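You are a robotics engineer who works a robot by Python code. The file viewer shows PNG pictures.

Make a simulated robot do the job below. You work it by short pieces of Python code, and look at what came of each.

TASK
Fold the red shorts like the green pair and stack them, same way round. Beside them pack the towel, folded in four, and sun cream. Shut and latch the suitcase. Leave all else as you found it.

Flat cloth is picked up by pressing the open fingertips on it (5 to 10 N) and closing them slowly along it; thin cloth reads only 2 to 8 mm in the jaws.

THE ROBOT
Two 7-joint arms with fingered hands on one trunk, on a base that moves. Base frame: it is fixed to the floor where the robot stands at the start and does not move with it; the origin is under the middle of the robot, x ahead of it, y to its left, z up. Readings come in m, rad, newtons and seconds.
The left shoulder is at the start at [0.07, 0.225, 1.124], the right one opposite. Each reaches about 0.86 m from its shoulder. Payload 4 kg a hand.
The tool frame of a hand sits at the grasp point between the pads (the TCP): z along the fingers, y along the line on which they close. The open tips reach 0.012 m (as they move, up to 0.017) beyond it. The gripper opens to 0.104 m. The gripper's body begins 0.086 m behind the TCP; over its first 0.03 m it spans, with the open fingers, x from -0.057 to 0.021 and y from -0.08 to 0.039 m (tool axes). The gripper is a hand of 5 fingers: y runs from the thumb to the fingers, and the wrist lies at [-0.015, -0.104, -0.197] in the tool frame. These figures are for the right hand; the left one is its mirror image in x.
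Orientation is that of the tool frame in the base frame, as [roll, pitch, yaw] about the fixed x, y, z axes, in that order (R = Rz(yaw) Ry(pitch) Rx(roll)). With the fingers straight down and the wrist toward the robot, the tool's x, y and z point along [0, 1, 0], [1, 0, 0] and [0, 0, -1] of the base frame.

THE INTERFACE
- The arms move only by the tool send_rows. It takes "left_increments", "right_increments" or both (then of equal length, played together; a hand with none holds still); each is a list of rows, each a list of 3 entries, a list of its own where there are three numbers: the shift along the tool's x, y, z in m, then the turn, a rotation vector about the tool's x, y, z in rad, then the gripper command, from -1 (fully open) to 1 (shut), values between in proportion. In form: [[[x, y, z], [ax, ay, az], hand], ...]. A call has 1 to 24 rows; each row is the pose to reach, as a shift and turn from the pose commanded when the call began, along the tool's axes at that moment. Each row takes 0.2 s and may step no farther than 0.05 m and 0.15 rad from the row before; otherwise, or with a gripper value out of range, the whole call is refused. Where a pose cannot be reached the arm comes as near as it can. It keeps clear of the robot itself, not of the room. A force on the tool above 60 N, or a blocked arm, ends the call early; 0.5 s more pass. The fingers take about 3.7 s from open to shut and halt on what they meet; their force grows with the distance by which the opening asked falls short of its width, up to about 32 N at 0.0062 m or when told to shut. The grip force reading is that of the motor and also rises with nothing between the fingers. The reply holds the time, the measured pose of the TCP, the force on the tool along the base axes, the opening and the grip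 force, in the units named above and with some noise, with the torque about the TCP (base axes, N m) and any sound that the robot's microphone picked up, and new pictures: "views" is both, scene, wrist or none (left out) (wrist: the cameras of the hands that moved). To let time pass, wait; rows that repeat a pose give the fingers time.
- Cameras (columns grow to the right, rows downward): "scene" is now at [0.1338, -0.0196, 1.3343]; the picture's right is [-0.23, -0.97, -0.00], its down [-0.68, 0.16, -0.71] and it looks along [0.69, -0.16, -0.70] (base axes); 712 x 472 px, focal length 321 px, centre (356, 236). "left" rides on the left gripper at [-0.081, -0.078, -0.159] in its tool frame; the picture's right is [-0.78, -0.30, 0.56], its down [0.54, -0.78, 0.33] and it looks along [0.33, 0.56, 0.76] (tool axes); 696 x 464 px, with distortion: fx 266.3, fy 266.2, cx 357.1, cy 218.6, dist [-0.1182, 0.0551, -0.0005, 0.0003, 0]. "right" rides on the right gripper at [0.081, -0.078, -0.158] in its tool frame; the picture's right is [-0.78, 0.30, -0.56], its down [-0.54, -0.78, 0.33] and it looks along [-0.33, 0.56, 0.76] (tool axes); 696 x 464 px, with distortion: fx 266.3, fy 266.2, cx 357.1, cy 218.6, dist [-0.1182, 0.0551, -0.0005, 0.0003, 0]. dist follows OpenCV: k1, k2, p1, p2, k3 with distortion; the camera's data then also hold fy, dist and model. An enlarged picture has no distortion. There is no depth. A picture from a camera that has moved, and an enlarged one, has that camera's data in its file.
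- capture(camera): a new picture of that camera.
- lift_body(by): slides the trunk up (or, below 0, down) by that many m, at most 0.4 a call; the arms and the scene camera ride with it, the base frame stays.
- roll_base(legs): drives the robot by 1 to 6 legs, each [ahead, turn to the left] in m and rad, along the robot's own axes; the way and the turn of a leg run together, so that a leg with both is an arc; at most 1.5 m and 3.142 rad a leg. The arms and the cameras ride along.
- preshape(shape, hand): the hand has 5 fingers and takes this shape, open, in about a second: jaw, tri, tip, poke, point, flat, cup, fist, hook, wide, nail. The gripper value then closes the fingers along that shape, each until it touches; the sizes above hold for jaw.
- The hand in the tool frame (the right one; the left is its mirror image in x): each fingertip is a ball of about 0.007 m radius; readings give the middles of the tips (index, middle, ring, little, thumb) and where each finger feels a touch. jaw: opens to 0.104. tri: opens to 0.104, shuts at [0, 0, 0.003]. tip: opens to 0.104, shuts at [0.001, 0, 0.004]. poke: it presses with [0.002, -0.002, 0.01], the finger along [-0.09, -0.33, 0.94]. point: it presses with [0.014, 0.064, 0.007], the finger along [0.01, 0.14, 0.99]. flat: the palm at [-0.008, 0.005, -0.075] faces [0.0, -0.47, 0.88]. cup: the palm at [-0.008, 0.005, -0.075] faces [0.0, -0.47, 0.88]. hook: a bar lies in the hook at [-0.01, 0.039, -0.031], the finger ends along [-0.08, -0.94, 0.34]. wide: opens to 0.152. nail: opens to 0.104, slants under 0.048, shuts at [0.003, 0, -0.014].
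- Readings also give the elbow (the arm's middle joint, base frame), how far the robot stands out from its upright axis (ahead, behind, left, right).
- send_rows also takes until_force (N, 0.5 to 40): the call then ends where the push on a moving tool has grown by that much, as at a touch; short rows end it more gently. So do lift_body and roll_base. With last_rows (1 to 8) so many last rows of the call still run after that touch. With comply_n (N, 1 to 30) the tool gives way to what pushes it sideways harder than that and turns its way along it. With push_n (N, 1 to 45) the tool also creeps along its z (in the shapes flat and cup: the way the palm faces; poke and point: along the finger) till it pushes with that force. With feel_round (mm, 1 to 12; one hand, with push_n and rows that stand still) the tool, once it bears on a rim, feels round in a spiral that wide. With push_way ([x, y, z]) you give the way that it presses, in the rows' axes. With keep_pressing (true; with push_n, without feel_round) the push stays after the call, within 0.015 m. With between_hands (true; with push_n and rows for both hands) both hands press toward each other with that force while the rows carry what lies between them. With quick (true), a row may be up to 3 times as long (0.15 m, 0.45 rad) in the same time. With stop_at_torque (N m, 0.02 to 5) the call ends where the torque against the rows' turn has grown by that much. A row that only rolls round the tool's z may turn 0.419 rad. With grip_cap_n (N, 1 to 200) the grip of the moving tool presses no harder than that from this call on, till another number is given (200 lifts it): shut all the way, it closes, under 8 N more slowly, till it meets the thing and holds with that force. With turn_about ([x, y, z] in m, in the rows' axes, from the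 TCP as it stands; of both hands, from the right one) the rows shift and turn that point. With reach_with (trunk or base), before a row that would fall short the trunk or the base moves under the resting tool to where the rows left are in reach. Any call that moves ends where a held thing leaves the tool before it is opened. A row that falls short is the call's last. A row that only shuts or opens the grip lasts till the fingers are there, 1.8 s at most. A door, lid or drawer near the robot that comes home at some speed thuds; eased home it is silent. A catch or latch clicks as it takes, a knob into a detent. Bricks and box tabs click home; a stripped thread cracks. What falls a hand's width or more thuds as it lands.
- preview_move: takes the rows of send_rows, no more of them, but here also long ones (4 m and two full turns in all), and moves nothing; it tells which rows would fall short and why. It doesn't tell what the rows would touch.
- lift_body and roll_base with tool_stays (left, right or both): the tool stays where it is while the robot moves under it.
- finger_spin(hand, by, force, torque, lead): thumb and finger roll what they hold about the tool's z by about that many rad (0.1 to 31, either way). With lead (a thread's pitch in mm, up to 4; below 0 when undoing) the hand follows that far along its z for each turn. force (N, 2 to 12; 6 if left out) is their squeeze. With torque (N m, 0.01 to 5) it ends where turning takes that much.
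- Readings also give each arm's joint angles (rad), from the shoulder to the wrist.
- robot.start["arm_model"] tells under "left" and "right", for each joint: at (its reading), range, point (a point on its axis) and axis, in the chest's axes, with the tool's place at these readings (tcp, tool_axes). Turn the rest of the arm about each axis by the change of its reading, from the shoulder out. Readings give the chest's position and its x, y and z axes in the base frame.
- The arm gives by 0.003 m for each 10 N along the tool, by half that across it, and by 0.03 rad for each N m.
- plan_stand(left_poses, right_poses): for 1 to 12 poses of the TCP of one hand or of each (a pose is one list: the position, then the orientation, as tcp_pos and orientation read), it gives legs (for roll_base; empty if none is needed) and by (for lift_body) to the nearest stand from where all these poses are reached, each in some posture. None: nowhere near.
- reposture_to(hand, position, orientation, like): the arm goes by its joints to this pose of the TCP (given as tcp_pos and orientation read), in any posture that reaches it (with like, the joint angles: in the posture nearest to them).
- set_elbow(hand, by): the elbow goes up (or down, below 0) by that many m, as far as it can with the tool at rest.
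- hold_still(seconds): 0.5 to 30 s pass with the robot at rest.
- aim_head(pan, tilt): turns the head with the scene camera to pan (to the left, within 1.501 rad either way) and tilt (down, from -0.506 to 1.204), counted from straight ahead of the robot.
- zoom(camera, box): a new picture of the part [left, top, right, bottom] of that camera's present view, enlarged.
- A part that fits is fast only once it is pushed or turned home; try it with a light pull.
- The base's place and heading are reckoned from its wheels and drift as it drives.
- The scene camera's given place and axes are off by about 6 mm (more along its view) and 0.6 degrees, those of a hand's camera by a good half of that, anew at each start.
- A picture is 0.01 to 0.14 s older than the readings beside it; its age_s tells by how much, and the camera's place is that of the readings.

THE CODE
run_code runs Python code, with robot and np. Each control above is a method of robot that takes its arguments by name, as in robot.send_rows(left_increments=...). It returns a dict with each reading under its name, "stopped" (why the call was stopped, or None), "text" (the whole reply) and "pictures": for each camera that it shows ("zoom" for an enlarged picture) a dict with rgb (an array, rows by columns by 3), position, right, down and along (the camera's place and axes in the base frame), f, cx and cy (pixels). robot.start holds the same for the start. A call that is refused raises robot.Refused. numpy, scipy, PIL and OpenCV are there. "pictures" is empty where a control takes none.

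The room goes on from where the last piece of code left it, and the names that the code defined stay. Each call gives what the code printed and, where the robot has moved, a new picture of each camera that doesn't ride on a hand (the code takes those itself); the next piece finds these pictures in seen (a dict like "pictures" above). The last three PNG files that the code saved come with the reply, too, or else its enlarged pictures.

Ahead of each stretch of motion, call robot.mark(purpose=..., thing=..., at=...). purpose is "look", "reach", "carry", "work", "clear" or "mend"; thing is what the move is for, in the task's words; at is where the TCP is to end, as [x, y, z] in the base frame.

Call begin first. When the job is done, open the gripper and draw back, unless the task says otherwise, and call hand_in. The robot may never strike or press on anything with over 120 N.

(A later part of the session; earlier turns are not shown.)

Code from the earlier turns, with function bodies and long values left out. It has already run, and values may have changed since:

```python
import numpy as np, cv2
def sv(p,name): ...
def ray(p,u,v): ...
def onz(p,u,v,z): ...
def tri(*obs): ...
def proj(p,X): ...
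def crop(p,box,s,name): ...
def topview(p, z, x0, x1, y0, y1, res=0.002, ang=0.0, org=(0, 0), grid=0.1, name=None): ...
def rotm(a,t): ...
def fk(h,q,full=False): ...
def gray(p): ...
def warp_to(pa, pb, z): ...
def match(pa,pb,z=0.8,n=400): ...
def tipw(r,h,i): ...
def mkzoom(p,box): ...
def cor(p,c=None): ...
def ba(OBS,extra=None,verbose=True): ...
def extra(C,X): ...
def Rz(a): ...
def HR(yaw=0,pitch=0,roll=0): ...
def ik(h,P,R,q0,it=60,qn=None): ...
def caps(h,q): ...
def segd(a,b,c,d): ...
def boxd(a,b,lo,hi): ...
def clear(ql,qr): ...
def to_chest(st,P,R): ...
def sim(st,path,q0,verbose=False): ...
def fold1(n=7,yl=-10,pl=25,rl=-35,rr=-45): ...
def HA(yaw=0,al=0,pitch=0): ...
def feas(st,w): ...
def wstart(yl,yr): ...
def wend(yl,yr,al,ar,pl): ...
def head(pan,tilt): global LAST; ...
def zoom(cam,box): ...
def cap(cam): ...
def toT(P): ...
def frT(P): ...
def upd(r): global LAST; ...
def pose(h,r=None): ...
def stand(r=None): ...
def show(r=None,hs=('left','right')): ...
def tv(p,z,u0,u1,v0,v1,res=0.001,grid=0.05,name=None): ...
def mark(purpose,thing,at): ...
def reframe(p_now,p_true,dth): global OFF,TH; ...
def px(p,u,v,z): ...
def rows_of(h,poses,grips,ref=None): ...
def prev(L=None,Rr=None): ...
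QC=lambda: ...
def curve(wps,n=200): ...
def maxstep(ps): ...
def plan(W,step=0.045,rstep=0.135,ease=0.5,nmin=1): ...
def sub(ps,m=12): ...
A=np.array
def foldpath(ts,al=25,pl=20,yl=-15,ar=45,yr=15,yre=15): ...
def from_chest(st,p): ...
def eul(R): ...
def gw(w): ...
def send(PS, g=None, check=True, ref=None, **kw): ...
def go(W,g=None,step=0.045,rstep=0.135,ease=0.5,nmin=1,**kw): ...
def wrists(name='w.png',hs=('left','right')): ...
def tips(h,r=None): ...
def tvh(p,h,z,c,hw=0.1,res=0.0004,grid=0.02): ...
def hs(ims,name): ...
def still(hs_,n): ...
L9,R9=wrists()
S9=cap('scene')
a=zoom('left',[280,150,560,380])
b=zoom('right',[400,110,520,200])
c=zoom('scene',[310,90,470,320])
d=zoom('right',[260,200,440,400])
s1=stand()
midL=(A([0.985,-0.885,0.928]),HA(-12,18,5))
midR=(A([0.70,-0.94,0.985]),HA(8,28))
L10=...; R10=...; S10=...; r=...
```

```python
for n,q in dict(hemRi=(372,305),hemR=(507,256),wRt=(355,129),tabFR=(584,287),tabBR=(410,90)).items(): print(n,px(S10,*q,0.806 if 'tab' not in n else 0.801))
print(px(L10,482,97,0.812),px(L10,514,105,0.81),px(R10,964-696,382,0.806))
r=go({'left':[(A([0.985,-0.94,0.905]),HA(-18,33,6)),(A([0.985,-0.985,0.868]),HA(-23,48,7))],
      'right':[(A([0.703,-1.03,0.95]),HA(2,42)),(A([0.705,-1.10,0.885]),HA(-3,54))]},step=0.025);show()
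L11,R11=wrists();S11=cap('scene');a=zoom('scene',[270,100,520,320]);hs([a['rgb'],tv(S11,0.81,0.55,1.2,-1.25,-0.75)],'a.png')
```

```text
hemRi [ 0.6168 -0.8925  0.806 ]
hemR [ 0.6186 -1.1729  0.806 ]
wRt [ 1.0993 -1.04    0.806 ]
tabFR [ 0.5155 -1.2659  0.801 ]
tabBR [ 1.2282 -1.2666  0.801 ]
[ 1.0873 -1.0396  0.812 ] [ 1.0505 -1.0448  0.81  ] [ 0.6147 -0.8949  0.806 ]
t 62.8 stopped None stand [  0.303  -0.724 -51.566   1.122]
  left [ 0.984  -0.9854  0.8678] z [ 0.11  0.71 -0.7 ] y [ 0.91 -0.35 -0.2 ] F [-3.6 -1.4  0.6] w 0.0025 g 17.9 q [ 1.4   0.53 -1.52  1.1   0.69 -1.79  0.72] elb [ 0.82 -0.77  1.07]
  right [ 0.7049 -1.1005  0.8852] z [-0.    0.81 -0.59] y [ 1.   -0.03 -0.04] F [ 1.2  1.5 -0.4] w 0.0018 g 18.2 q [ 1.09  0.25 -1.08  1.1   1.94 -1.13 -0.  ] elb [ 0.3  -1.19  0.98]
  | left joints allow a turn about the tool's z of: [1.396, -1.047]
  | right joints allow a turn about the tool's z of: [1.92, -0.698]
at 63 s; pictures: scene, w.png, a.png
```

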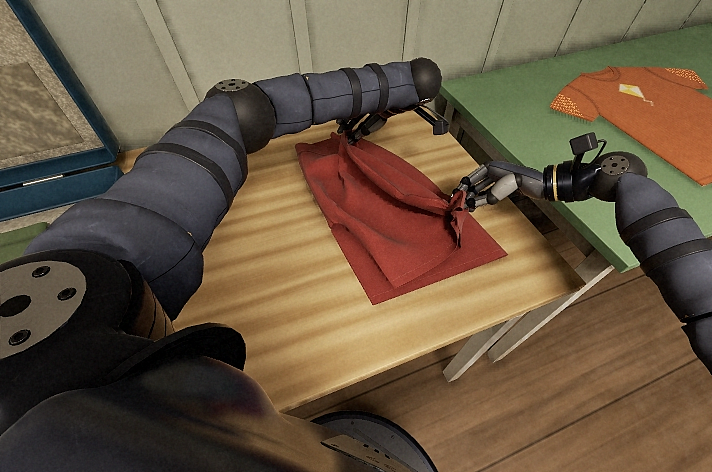

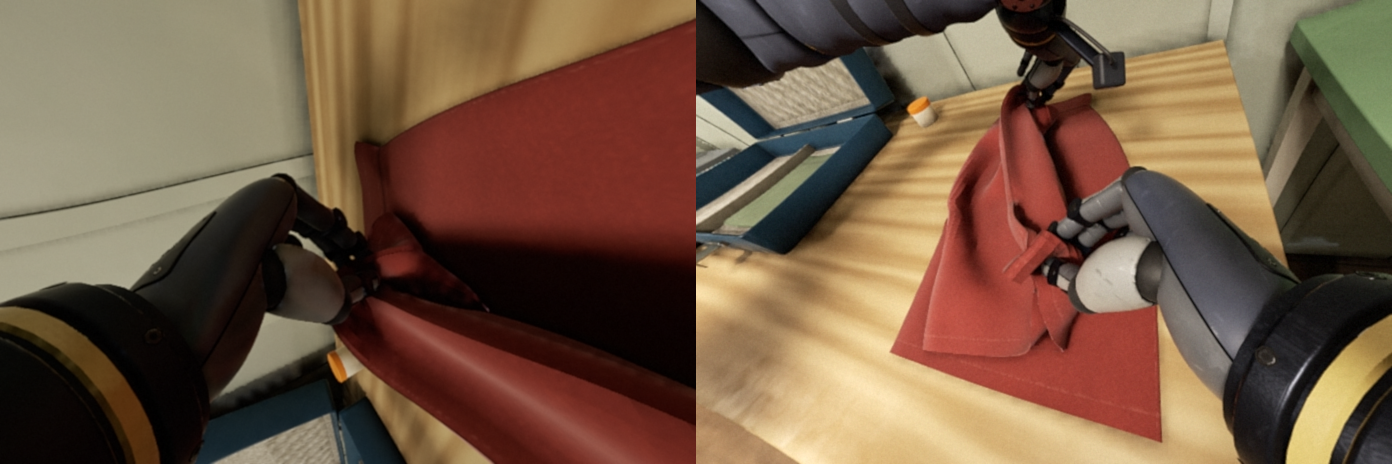

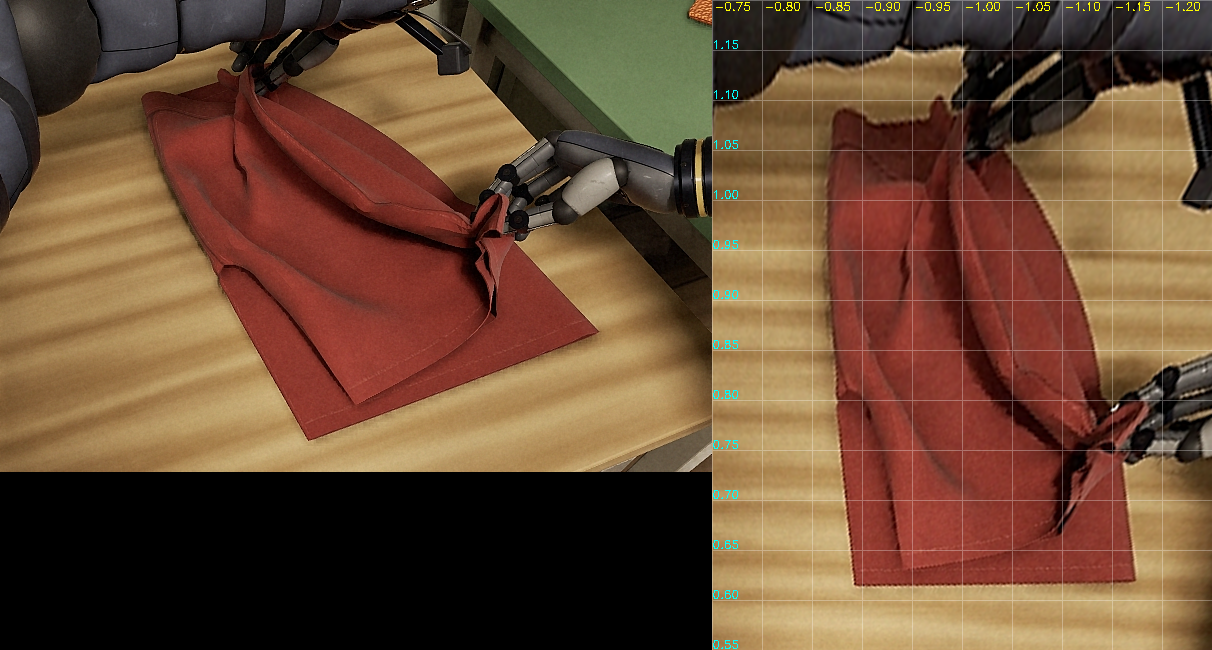

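```python
print([np.round(px(S10,*q,0.812),3) for q in [(330,250),(305,222),(297,190),(290,160),(388,291)]])
a=zoom('right',[190,70,430,370]);b=zoom('scene',[280,110,400,230]);c=zoom('scene',[400,160,510,280])
hs([a['rgb'],tv(S10,0.81,0.55,1.2,-1.25,-0.75)],'a.png');hs([b['rgb'],c['rgb']],'b.png')
```

```text
[array([ 0.749, -0.858,  0.812]), array([ 0.833, -0.831,  0.812]), array([ 0.929, -0.838,  0.812]), array([ 1.033, -0.848,  0.812]), array([ 0.629, -0.928,  0.812])]
at 63 s; pictures: a.png, b.png
```

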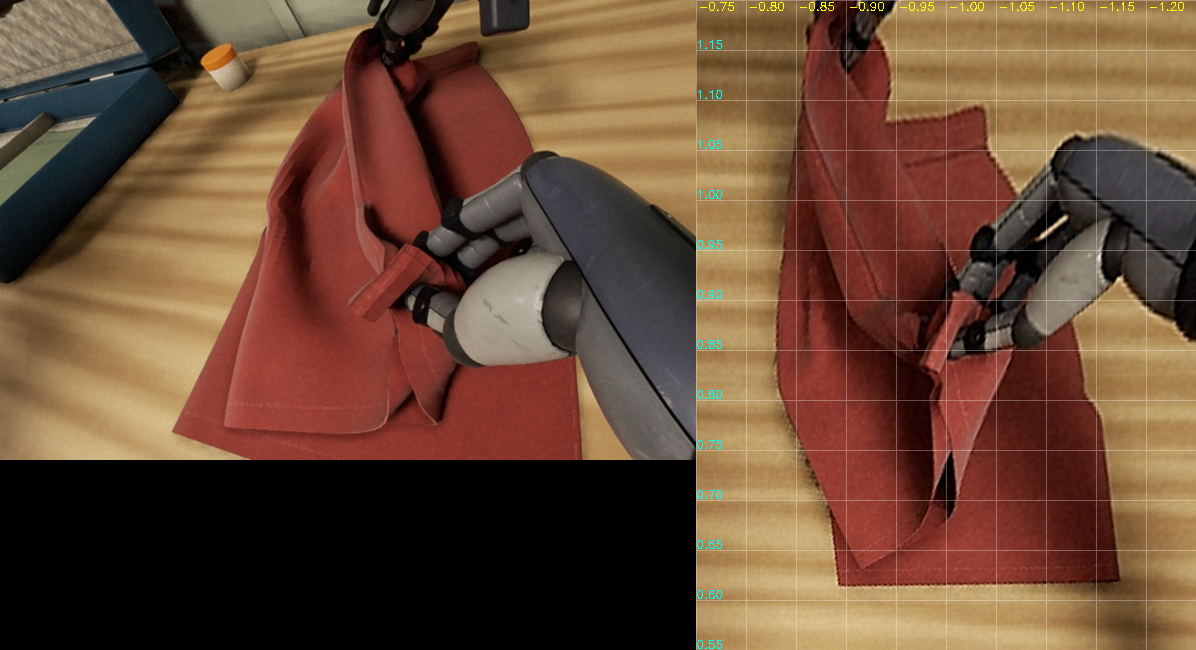

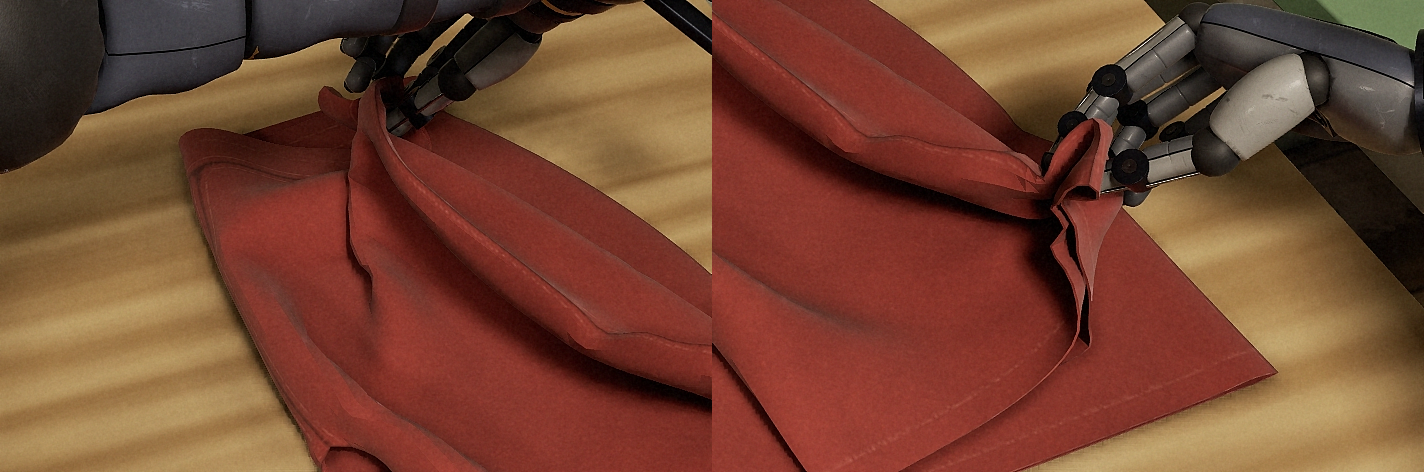

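```python
def handpts(h,P,R):
    s=1 if h=='right' else -1
    pts={'cam':([s*0.081,-0.078,-0.165],0.028),'little':([-s*0.046,0.03,-0.02],0.012),'side':([-s*0.045,0.0,-0.08],0.015),'index':([s*0.012,0.06,-0.03],0.012),'thumb':([0,-0.058,-0.005],0.01),'wrist':([-s*0.015,-0.104,-0.197],0.05)}
    return {k:round(float((P+R@A(v))[2]-r),3) for k,(v,r) in pts.items()}
for yl,al,pl in ((-20,65,15),(-15,70,25),(-10,75,35),(-10,85,35),(-25,80,25)):
    e=(A([0.985,-0.985,0.865]),HA(yl,al,pl));print((yl,al,pl),np.round(e[1][:,0],2),handpts('left',*e));prev(L=[e])
for yr,ar,pr in ((-5,70,0),(-10,80,10),(-10,90,15)):
    e=(A([0.705,-1.10,0.88]),HA(yr,ar,pr));print((yr,ar,pr),np.round(e[1][:,0],2),handpts('right',*e));prev(Rr=[e])
```

```text
(-20, 65, 15) [0.34 0.4  0.85] {'cam': 0.863, 'little': 0.896, 'side': 0.927, 'index': 0.846, 'thumb': 0.868, 'wrist': 0.944}
every row is in reach
left fingertips at the last pose, as now bent (base frame): [[1.257, -0.613, 0.856], [1.26, -0.607, 0.871], [1.257, -0.6, 0.888], [1.262, -0.604, 0.907], [1.241, -0.613, 0.864]]
(-15, 70, 25) [0.26 0.33 0.91] {'cam': 0.838, 'little': 0.901, 'side': 0.924, 'index': 0.85, 'thumb': 0.861, 'wrist': 0.918}
every row is in reach
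left fingertips at the last pose, as now bent (base frame): [[1.258, -0.614, 0.857], [1.26, -0.609, 0.873], [1.255, -0.603, 0.89], [1.258, -0.609, 0.909], [1.241, -0.612, 0.863]]
(-10, 75, 35) [0.17 0.25 0.95] {'cam': 0.81, 'little': 0.903, 'side': 0.917, 'index': 0.851, 'thumb': 0.856, 'wrist': 0.889}
every row is in reach
left fingertips at the last pose, as now bent (base frame): [[1.259, -0.614, 0.858], [1.26, -0.611, 0.875], [1.254, -0.606, 0.891], [1.253, -0.613, 0.91], [1.242, -0.611, 0.862]]
(-10, 85, 35) [0.17 0.09 0.98] {'cam': 0.793, 'little': 0.899, 'side': 0.908, 'index': 0.841, 'thumb': 0.861, 'wrist': 0.873}
every row is in reach
left fingertips at the last pose, as now bent (base frame): [[1.258, -0.613, 0.857], [1.26, -0.612, 0.875], [1.255, -0.61, 0.892], [1.256, -0.621, 0.909], [1.242, -0.61, 0.864]]
(-25, 80, 25) [0.42 0.16 0.89] {'cam': 0.843, 'little': 0.892, 'side': 0.917, 'index': 0.834, 'thumb': 0.874, 'wrist': 0.926}
every row is in reach
left fingertips at the last pose, as now bent (base frame): [[1.256, -0.613, 0.855], [1.262, -0.61, 0.871], [1.261, -0.606, 0.889], [1.267, -0.614, 0.906], [1.241, -0.611, 0.865]]
(-5, 70, 0) [0.09 0.34 0.94] {'cam': 0.991, 'little': 0.829, 'side': 0.85, 'index': 0.885, 'thumb': 0.876, 'wrist': 0.892}
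every row is in reach
right fingertips at the last pose, as now bent (base frame): [[1.031, -0.804, 0.885], [1.032, -0.811, 0.868], [1.029, -0.822, 0.853], [1.032, -0.839, 0.844], [1.021, -0.815, 0.882]]
(-10, 80, 10) [0.17 0.17 0.97] {'cam': 0.974, 'little': 0.823, 'side': 0.837, 'index': 0.877, 'thumb': 0.879, 'wrist': 0.869}
every row is in reach
right fingertips at the last pose, as now bent (base frame): [[1.033, -0.807, 0.886], [1.031, -0.811, 0.867], [1.025, -0.819, 0.852], [1.024, -0.835, 0.841], [1.022, -0.815, 0.882]]
(-10, 90, 15) [0.17 0.   0.98] {'cam': 0.952, 'little': 0.819, 'side': 0.824, 'index': 0.871, 'thumb': 0.88, 'wrist': 0.842}
every row is in reach
right fingertips at the last pose, as now bent (base frame): [[1.034, -0.809, 0.886], [1.031, -0.81, 0.867], [1.024, -0.815, 0.852], [1.021, -0.829, 0.838], [1.022, -0.815, 0.882]]
at 63 s; pictures: scene
```

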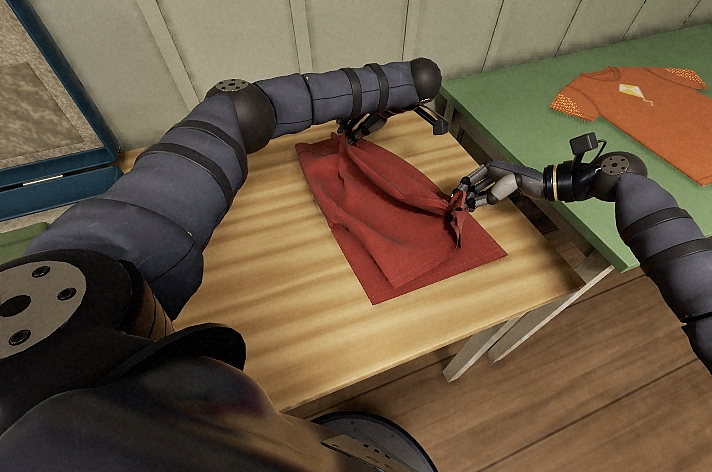

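```python
eL=(A([0.982,-0.982,0.866]),HA(-22,86,22));eR=(A([0.705,-1.092,0.886]),HA(-8,88,8))
print(handpts('left',*eL),handpts('right',*eR))
mark('work','red shorts',eR[0])
r=go({'left':[eL],'right':[eR]},rstep=0.1);show()
L11,R11=wrists();S11=cap('scene');a=zoom('scene',[270,100,520,320]);hs([a['rgb'],tv(S11,0.81,0.55,1.2,-1.25,-0.75)],'a.png')
```

```text
{'cam': 0.822, 'little': 0.891, 'side': 0.909, 'index': 0.83, 'thumb': 0.876, 'wrist': 0.904} {'cam': 0.957, 'little': 0.826, 'side': 0.831, 'index': 0.88, 'thumb': 0.884, 'wrist': 0.846}
t 65.2 stopped None stand [  0.303  -0.724 -51.566   1.122]
  left [ 0.9825 -0.9821  0.8659] z [ 0.35  0.91 -0.2 ] y [ 0.86 -0.4  -0.32] F [-7.1 -0.5  0.5] w 0.0016 g 18.4 q [ 1.38  0.33 -1.81  0.91  0.56 -1.85  0.37] elb [ 0.79 -0.83  1.06]
  right [ 0.7051 -1.0915  0.8858] z [ 0.14  0.99 -0.06] y [ 0.98 -0.15 -0.13] F [ 1.3  0.2 -2.5] w 0.0018 g 18.1 q [ 0.87  0.22 -0.9   1.    2.2  -1.13  0.1 ] elb [ 0.29 -1.15  0.92]
  | left joints allow a turn about the tool's z of: [0.873, -0.873]
  | right joints allow a turn about the tool's z of: [1.571, -0.698]
at 65 s; pictures: scene, w.png, a.png
```

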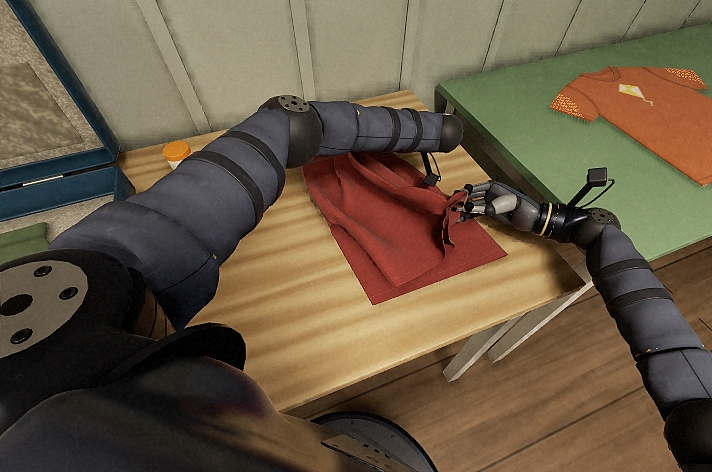

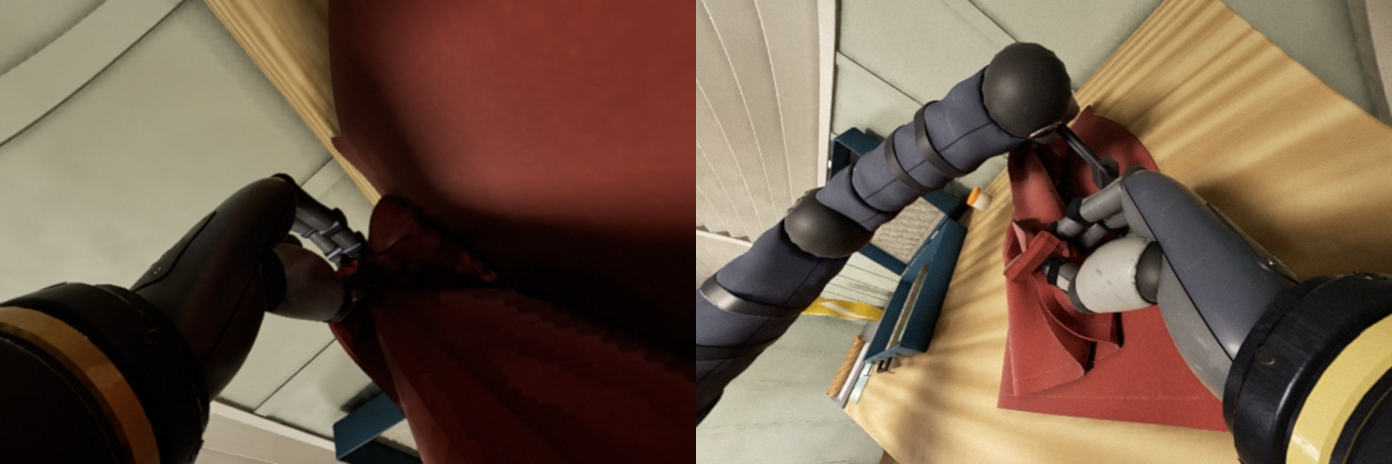

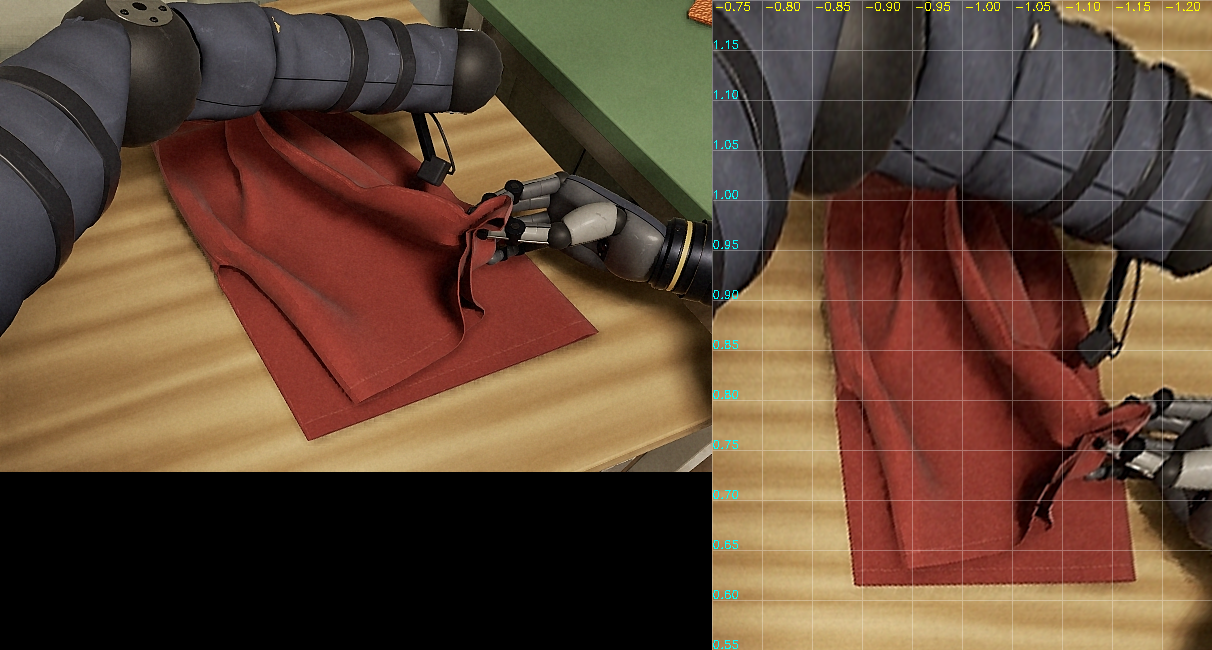

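```python
eL=(A([0.982,-1.0,0.865]),HA(-22,86,22));eR=(A([0.703,-1.122,0.879]),HA(-8,87,7))
r=go({'left':[eL],'right':[eR]},step=0.015);show()
mark('clear','red shorts',[0.70,-1.17,0.97])
r=send(still(('left','right'),1),g={'left':gw(0.06),'right':gw(0.06)},check=False);show()
L11,R11=wrists();a=zoom('scene',[270,100,520,320]);sv(a,'a.png')
```

```text
t 66.5 stopped None stand [  0.303  -0.724 -51.566   1.122]
  left [ 0.981  -1.0002  0.8648] z [ 0.34  0.92 -0.21] y [ 0.86 -0.39 -0.32] F [-7.7  0.2  1.5] w 0.0007 g 17.9 q [ 1.37  0.24 -1.8   0.76  0.56 -1.81  0.33] elb [ 0.77 -0.85  1.05]
  right [ 0.7034 -1.122   0.8799] z [ 0.12  0.99 -0.06] y [ 0.98 -0.13 -0.13] F [ 2.   1.3 -1.4] w 0.0018 g 18.1 q [ 0.92  0.17 -0.87  0.81  2.22 -1.25  0.  ] elb [ 0.3  -1.16  0.94]
  | left joints allow a turn about the tool's z of: [0.698, -0.698]
  | right joints allow a turn about the tool's z of: [1.396, -0.524]
t 67.8 stopped None stand [  0.303  -0.724 -51.566   1.122]
  left [ 0.982  -0.9991  0.8651] z [ 0.34  0.92 -0.21] y [ 0.86 -0.39 -0.32] F [-5.   1.4  1.6] w 0.0596 g 0.1 q [ 1.37  0.25 -1.8   0.76  0.56 -1.81  0.33] elb [ 0.77 -0.85  1.05]
  right [ 0.7025 -1.1226  0.8797] z [ 0.12  0.99 -0.07] y [ 0.98 -0.13 -0.13] F [-1.1  0.6 -1. ] w 0.0591 g 0.0 q [ 0.93  0.18 -0.88  0.81  2.22 -1.25  0.01] elb [ 0.3  -1.16  0.94]
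  | left joints allow a turn about the tool's z of: [0.698, -0.698]
  | right joints allow a turn about the tool's z of: [1.396, -0.524]
at 68 s; pictures: scene, w.png, a.png
```

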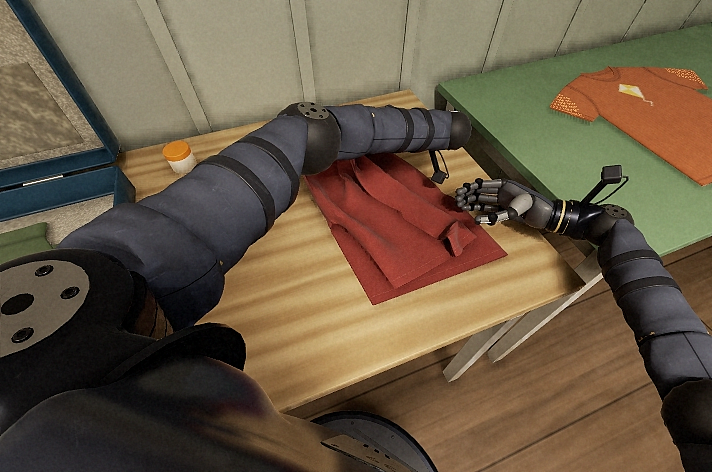

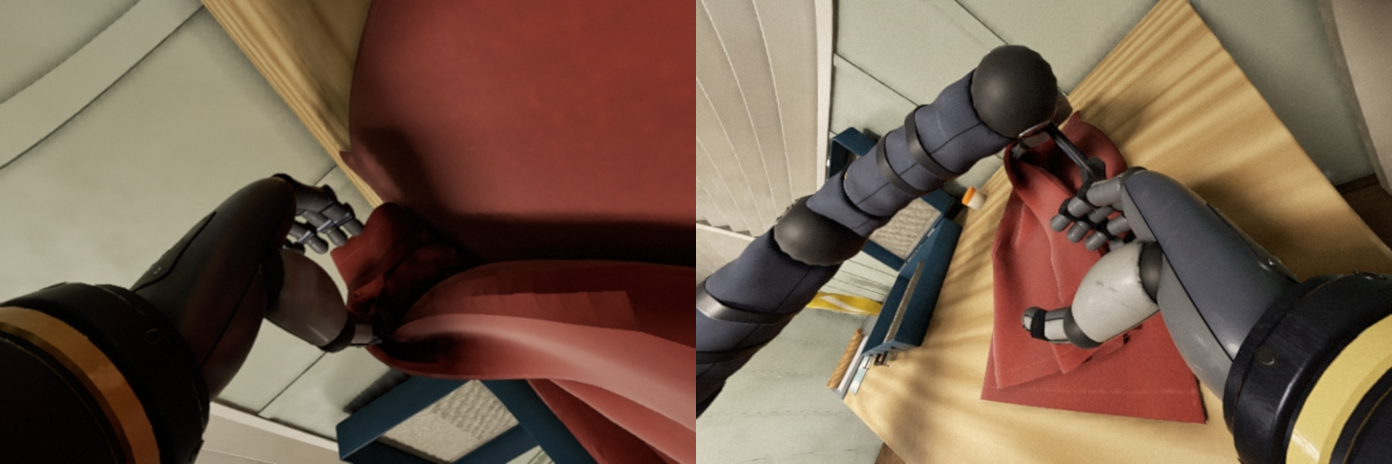

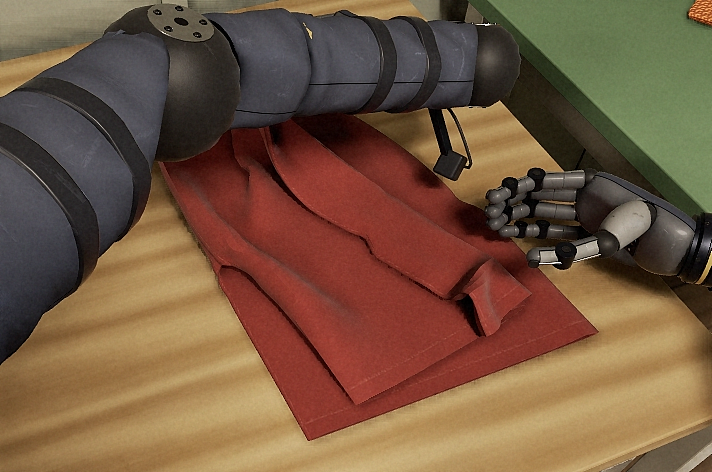

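```python
r=go({'left':[(A([0.972,-1.04,0.882]),HA(-22,80,22)),(A([0.95,-1.055,0.94]),HA(-22,55,15)),(A([0.93,-1.0,0.99]),HA(-22,20,5))],
      'right':[(A([0.70,-1.14,0.91]),HA(-5,75,5)),(A([0.69,-1.14,0.96]),HA(5,45,0)),(A([0.68,-1.13,0.98]),HA(10,15,0))]},step=0.035);show()
L12,R12=wrists();S12=cap('scene');a=zoom('scene',[270,100,520,320]);hs([a['rgb'],tv(S12,0.81,0.55,1.2,-1.25,-0.75)],'a.png')
```

```text
t 71.0 stopped None stand [  0.303  -0.724 -51.566   1.124]
  left [ 0.9309 -0.9997  0.9894] z [ 0.08  0.31 -0.95] y [ 0.92 -0.38 -0.04] F [-0.6  0.5 -1. ] w 0.0598 g 0.1 q [ 1.5   0.75 -1.28  1.58  0.82 -1.87  1.01] elb [ 0.85 -0.71  1.11]
  right [ 0.6806 -1.13    0.9798] z [ 0.    0.25 -0.97] y [0.98 0.17 0.05] F [-0.7 -1.2 -0.5] w 0.0591 g 0.0 q [ 1.39  0.37 -1.18  1.45  1.61 -1.19  0.01] elb [ 0.28 -1.23  1.07]
  | left joints allow a turn about the tool's z of: [2.269, -1.571]
  | right joints allow a turn about the tool's z of: [2.618, -1.396]
at 71 s; pictures: scene, w.png, a.png
```

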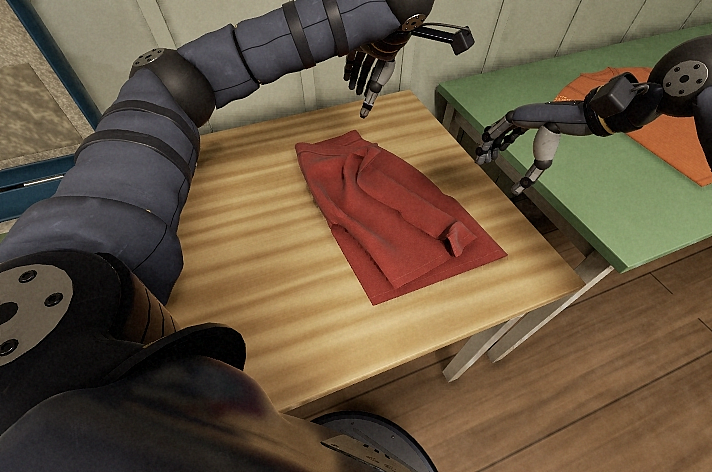

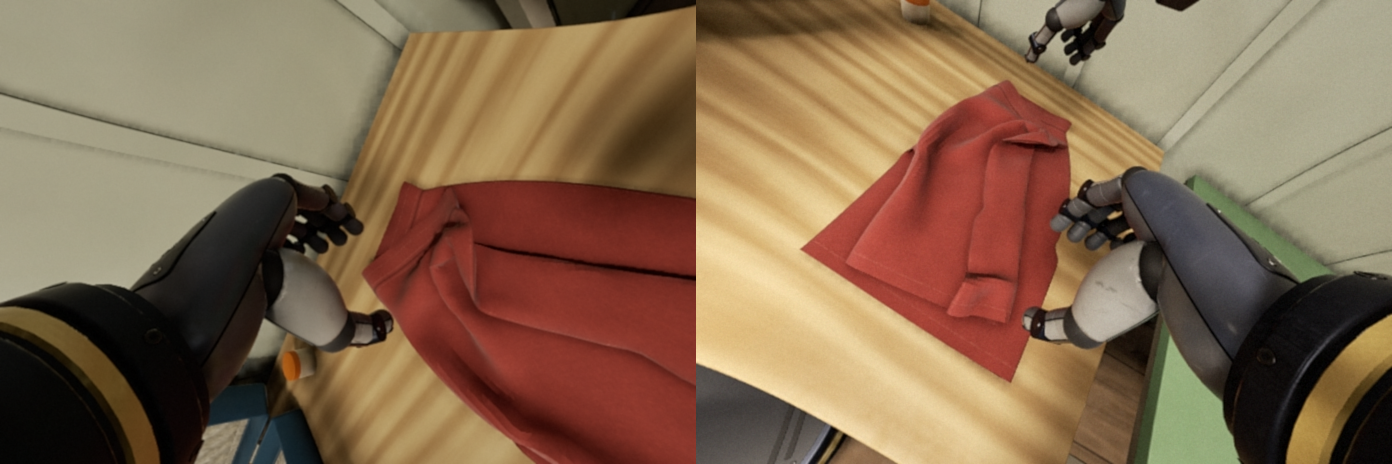

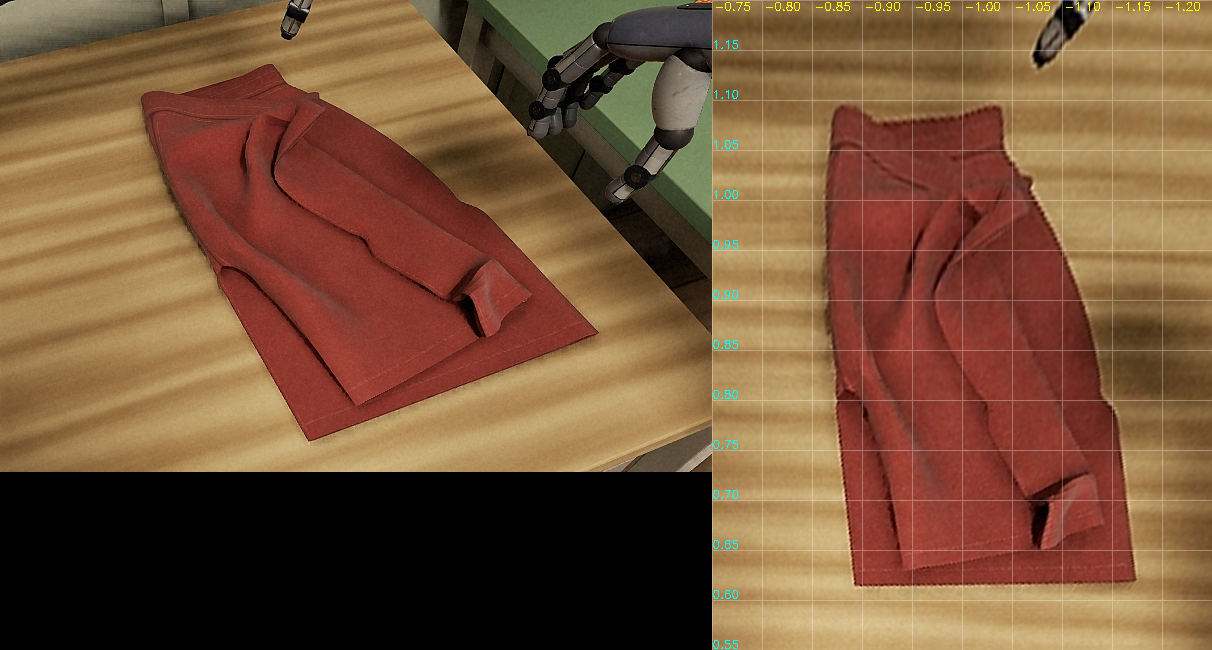

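```python
Za=zoom('right',[230,250,340,340]);Zb=zoom('scene',[435,205,495,265]);Zc=zoom('left',[390,170,510,290]);Zd=zoom('scene',[320,120,400,190]);Ze=zoom('right',[290,90,390,180])
hs([Za['rgb'],Zb['rgb']],'a.png');hs([Zc['rgb'],Zd['rgb']],'b.png');sv(Ze,'c.png')
```

```text
at 71 s; pictures: a.png, b.png, c.png
```

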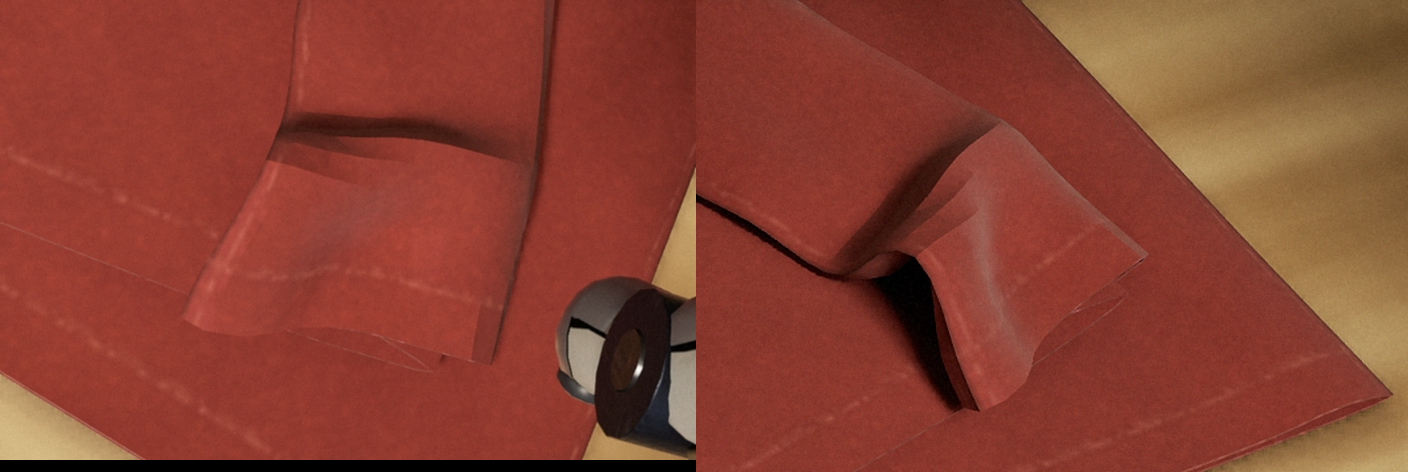

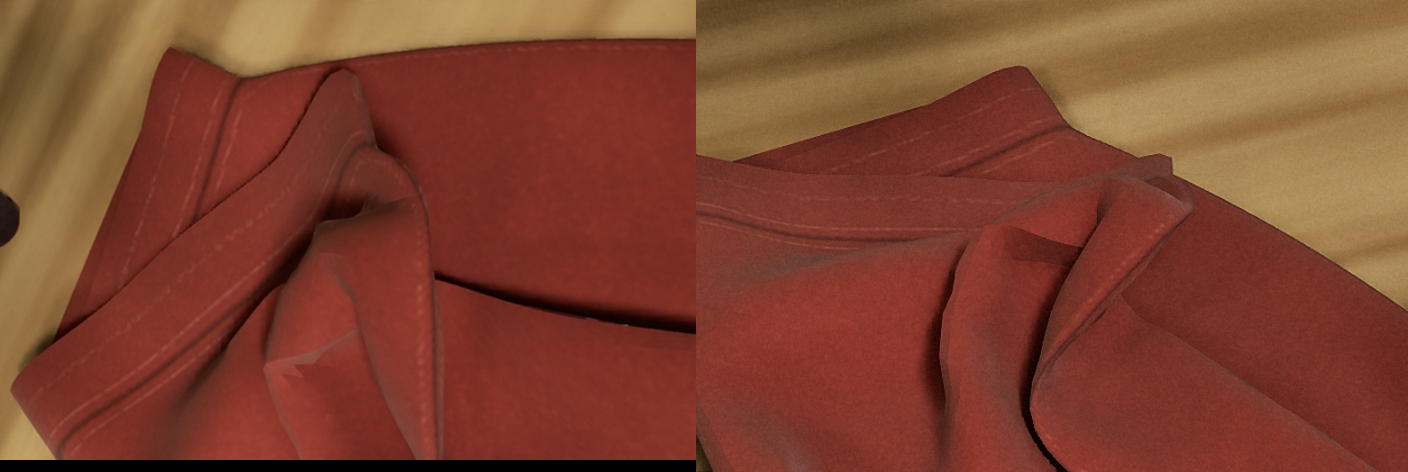

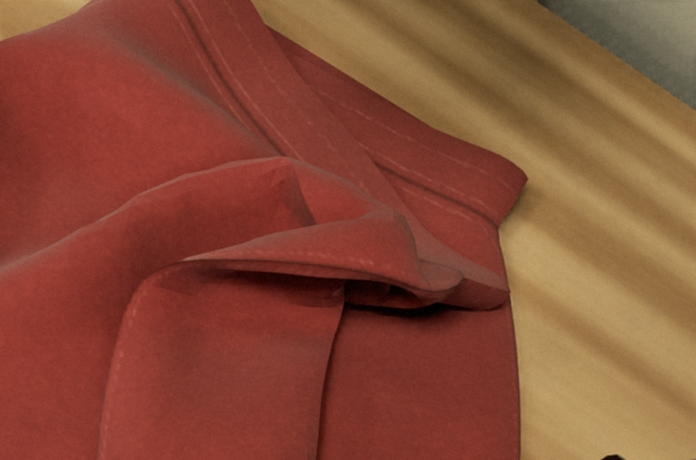

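```python
def T3(*obs):
    X_,e=tri(*[(cor(p),u,v) for p,u,v in obs]);return toT(X_),np.round(e,4)
for n,o in dict(hemtip=[(Za,185,321),(Zb,282,410)],pleatL=[(Za,270,160),(Zb,222,253)],pleatfoot=[(Za,280,128),(Zb,145,277)],pleatR=[(Za,530,165),(Zb,304,120)],hinge=[(Za,493,362),(Zb,451,257)],hemmid=[(Za,285,330),(Zb,335,368)],
  wtip=[(Zc,345,68),(Zd,474,157),(Ze,508,295)],wbot=[(Zc,168,47),(Zd,328,66),(Ze,527,178)],wbot2=[(Zc,240,77),(Zd,372,127),(Ze,497,226)],wpleat=[(Zc,405,170),(Zd,494,205),(Ze,445,297)],whinge=[(Zc,435,278),(Zd,427,295),(Ze,344,290)],wridge=[(Zc,318,225),(Zd,295,226),(Ze,285,158)],wpl2=[(Zc,410,200),(Zd,440,177),(Ze,395,210)]).items(): print(n,*T3(*o))
hs([tv(Zc,0.82,0.92,1.12,-1.11,-0.91,res=0.0004,grid=0.02),tv(Za,0.82,0.60,0.76,-1.18,-1.02,res=0.0004,grid=0.02)],'a.png')
```

```text
hemtip [ 0.6443 -1.0739  0.818 ] [0.002 0.002]
pleatL [ 0.6772 -1.0698  0.8421] [0.0012 0.0012]
pleatfoot [ 0.6928 -1.0638  0.8149] [0.0011 0.0011]
pleatR [ 0.7184 -1.1227  0.8216] [0.0012 0.0012]
hinge [ 0.6744 -1.1419  0.8096] [0.0006 0.0006]
hemmid [ 0.6538 -1.0944  0.8133] [0.0006 0.0006]
wtip [ 1.0082 -1.067   0.8173] [0.0008 0.0014 0.0007]
wbot [ 1.0944 -1.0407  0.807 ] [0.0005 0.0006 0.0004]
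wbot2 [ 1.0553 -1.0443  0.8052] [0.0007 0.0004 0.0005]
wpleat [ 0.9583 -1.0516  0.8392] [0.0008 0.0004 0.0009]
whinge [ 0.9424 -1.0219  0.8237] [0.0036 0.0029 0.0045]
wridge [ 0.9843 -0.9923  0.8263] [0.0257 0.0051 0.0213]
wpl2 [ 0.9472 -1.0332  0.8626] [0.0153 0.0067 0.009 ]
at 71 s; pictures: a.png
```

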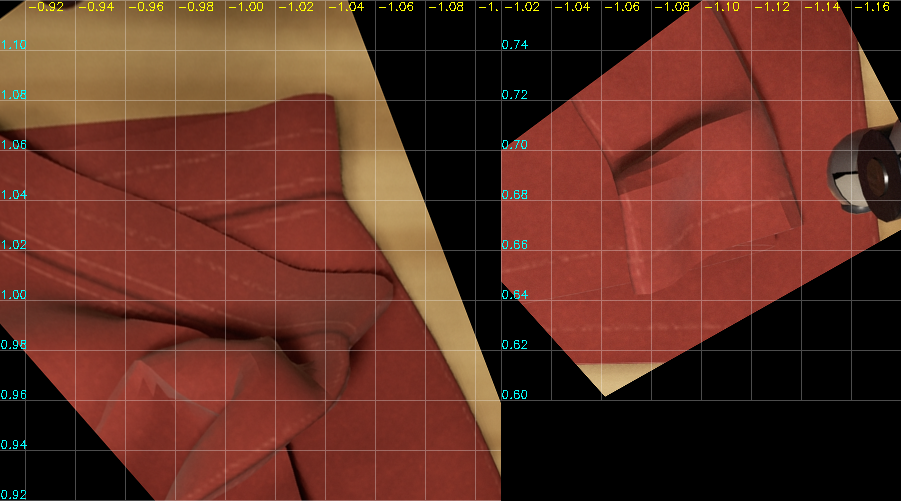

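```python
mark('mend','red shorts',[0.681,-1.078,0.836])
r=go({'left':[(A([0.985,-1.035,0.91]),HA(-22,3,2)),(A([1.001,-1.048,0.855]),HA(-22,0,1))],
      'right':[(A([0.681,-1.09,0.92]),HA(28,3)),(A([0.681,-1.078,0.868]),HA(35,0))]},g={'left':gw(0.034),'right':gw(0.04)},step=0.03);show()
a=zoom('left',[290,200,450,350]);b=zoom('right',[250,200,410,350]);hs([a['rgb'],b['rgb']],'a.png')
hs([tvh(a,'left',0.815,(1.0,-1.04),hw=0.07,res=0.0003),tvh(b,'right',0.835,(0.68,-1.08),hw=0.07,res=0.0003)],'b.png')
```

```text
t 72.8 stopped None stand [  0.303  -0.724 -51.566   1.123]
  left [ 1.0009 -1.0481  0.8551] z [ 0.02 -0.01 -1.  ] y [ 0.93 -0.37  0.02] F [ 0.7  0.9 -1.5] w 0.0329 g 0.0 q [ 1.23  0.78 -1.24  1.34  0.73 -1.27  1.12] elb [ 0.84 -0.69  1.05]
  right [ 0.6807 -1.0773  0.8679] z [-0.    0.01 -1.  ] y [ 0.82  0.57 -0.  ] F [-1.5 -0.9  0.2] w 0.0409 g 0.2 q [ 1.24  0.29 -1.29  1.5   1.49 -1.12 -0.4 ] elb [ 0.3  -1.21  1.02]
  | left joints allow a turn about the tool's z of: [1.745, -1.396]
  | right joints allow a turn about the tool's z of: [3.142, -1.571]
at 73 s; pictures: scene, a.png, b.png
```

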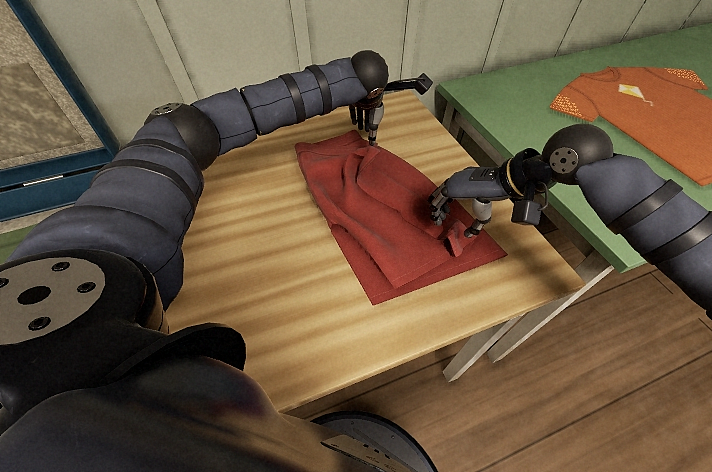

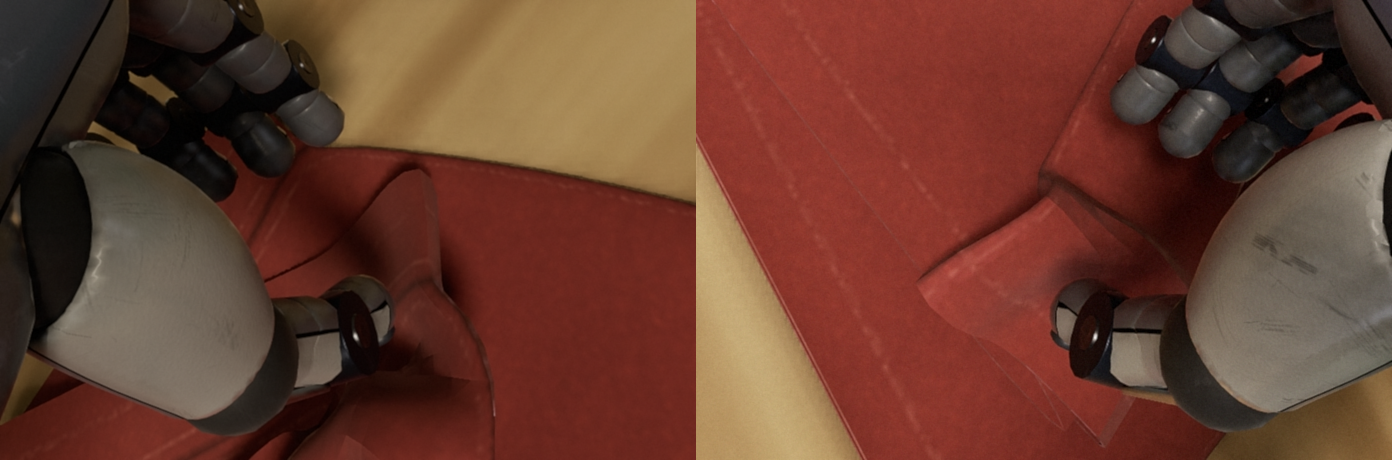

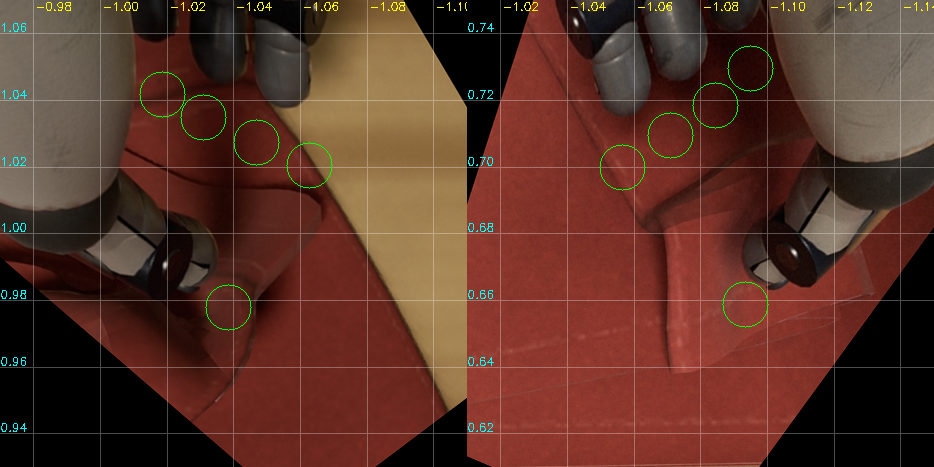

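```python
r=go({'left':[(A([1.0,-1.047,0.8195]),HA(-22,0,1))],'right':[(A([0.679,-1.077,0.833]),HA(35,0))]},step=0.012);show()
r=send(still(('left','right'),3),g={'left':[0.7,1,1],'right':[0.65,1,1]},check=False,grip_cap_n=14);show()
a=zoom('left',[290,200,450,350]);b=zoom('right',[250,200,410,350]);hs([a['rgb'],b['rgb']],'a.png');c=zoom('scene',[310,100,430,180]);d=zoom('right',[400,60,560,200]);hs([c['rgb'],d['rgb']],'b.png')
```

```text
t 73.9 stopped None stand [  0.303  -0.724 -51.566   1.123]
  left [ 0.9996 -1.0475  0.8204] z [ 0.02 -0.01 -1.  ] y [ 0.93 -0.37  0.02] F [0.5 0.2 0.2] w 0.0329 g 0.1 q [ 1.18  0.76 -1.25  1.31  0.69 -1.22  1.15] elb [ 0.84 -0.69  1.03]
  right [ 0.6786 -1.0766  0.8332] z [-0.   -0.01 -1.  ] y [ 0.82  0.57 -0.  ] F [-0.9 -1.   0. ] w 0.0409 g 0.1 q [ 1.2   0.3  -1.34  1.49  1.45 -1.06 -0.43] elb [ 0.3  -1.2   1.01]
  | left joints allow a turn about the tool's z of: [1.745, -1.222]
  | right joints allow a turn about the tool's z of: [3.142, -1.571]
t 75.9 stopped None stand [  0.303  -0.724 -51.566   1.123]
  left [ 0.9996 -1.0472  0.8205] z [ 0.02 -0.01 -1.  ] y [ 0.93 -0.37  0.02] F [1.  0.3 0.2] w 0.0067 g 13.9 q [ 1.18  0.77 -1.25  1.32  0.69 -1.22  1.15] elb [ 0.84 -0.69  1.03]
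  right [ 0.6785 -1.0766  0.8334] z [ 0.   -0.01 -1.  ] y [ 0.82  0.57 -0.  ] F [-0.5 -0.9  0.1] w 0.0126 g 14.1 q [ 1.2   0.3  -1.33  1.49  1.45 -1.06 -0.43] elb [ 0.3  -1.2   1.01]
  | left joints allow a turn about the tool's z of: [1.745, -1.222]
  | right joints allow a turn about the tool's z of: [3.142, -1.571]
at 76 s; pictures: scene, a.png, b.png
```

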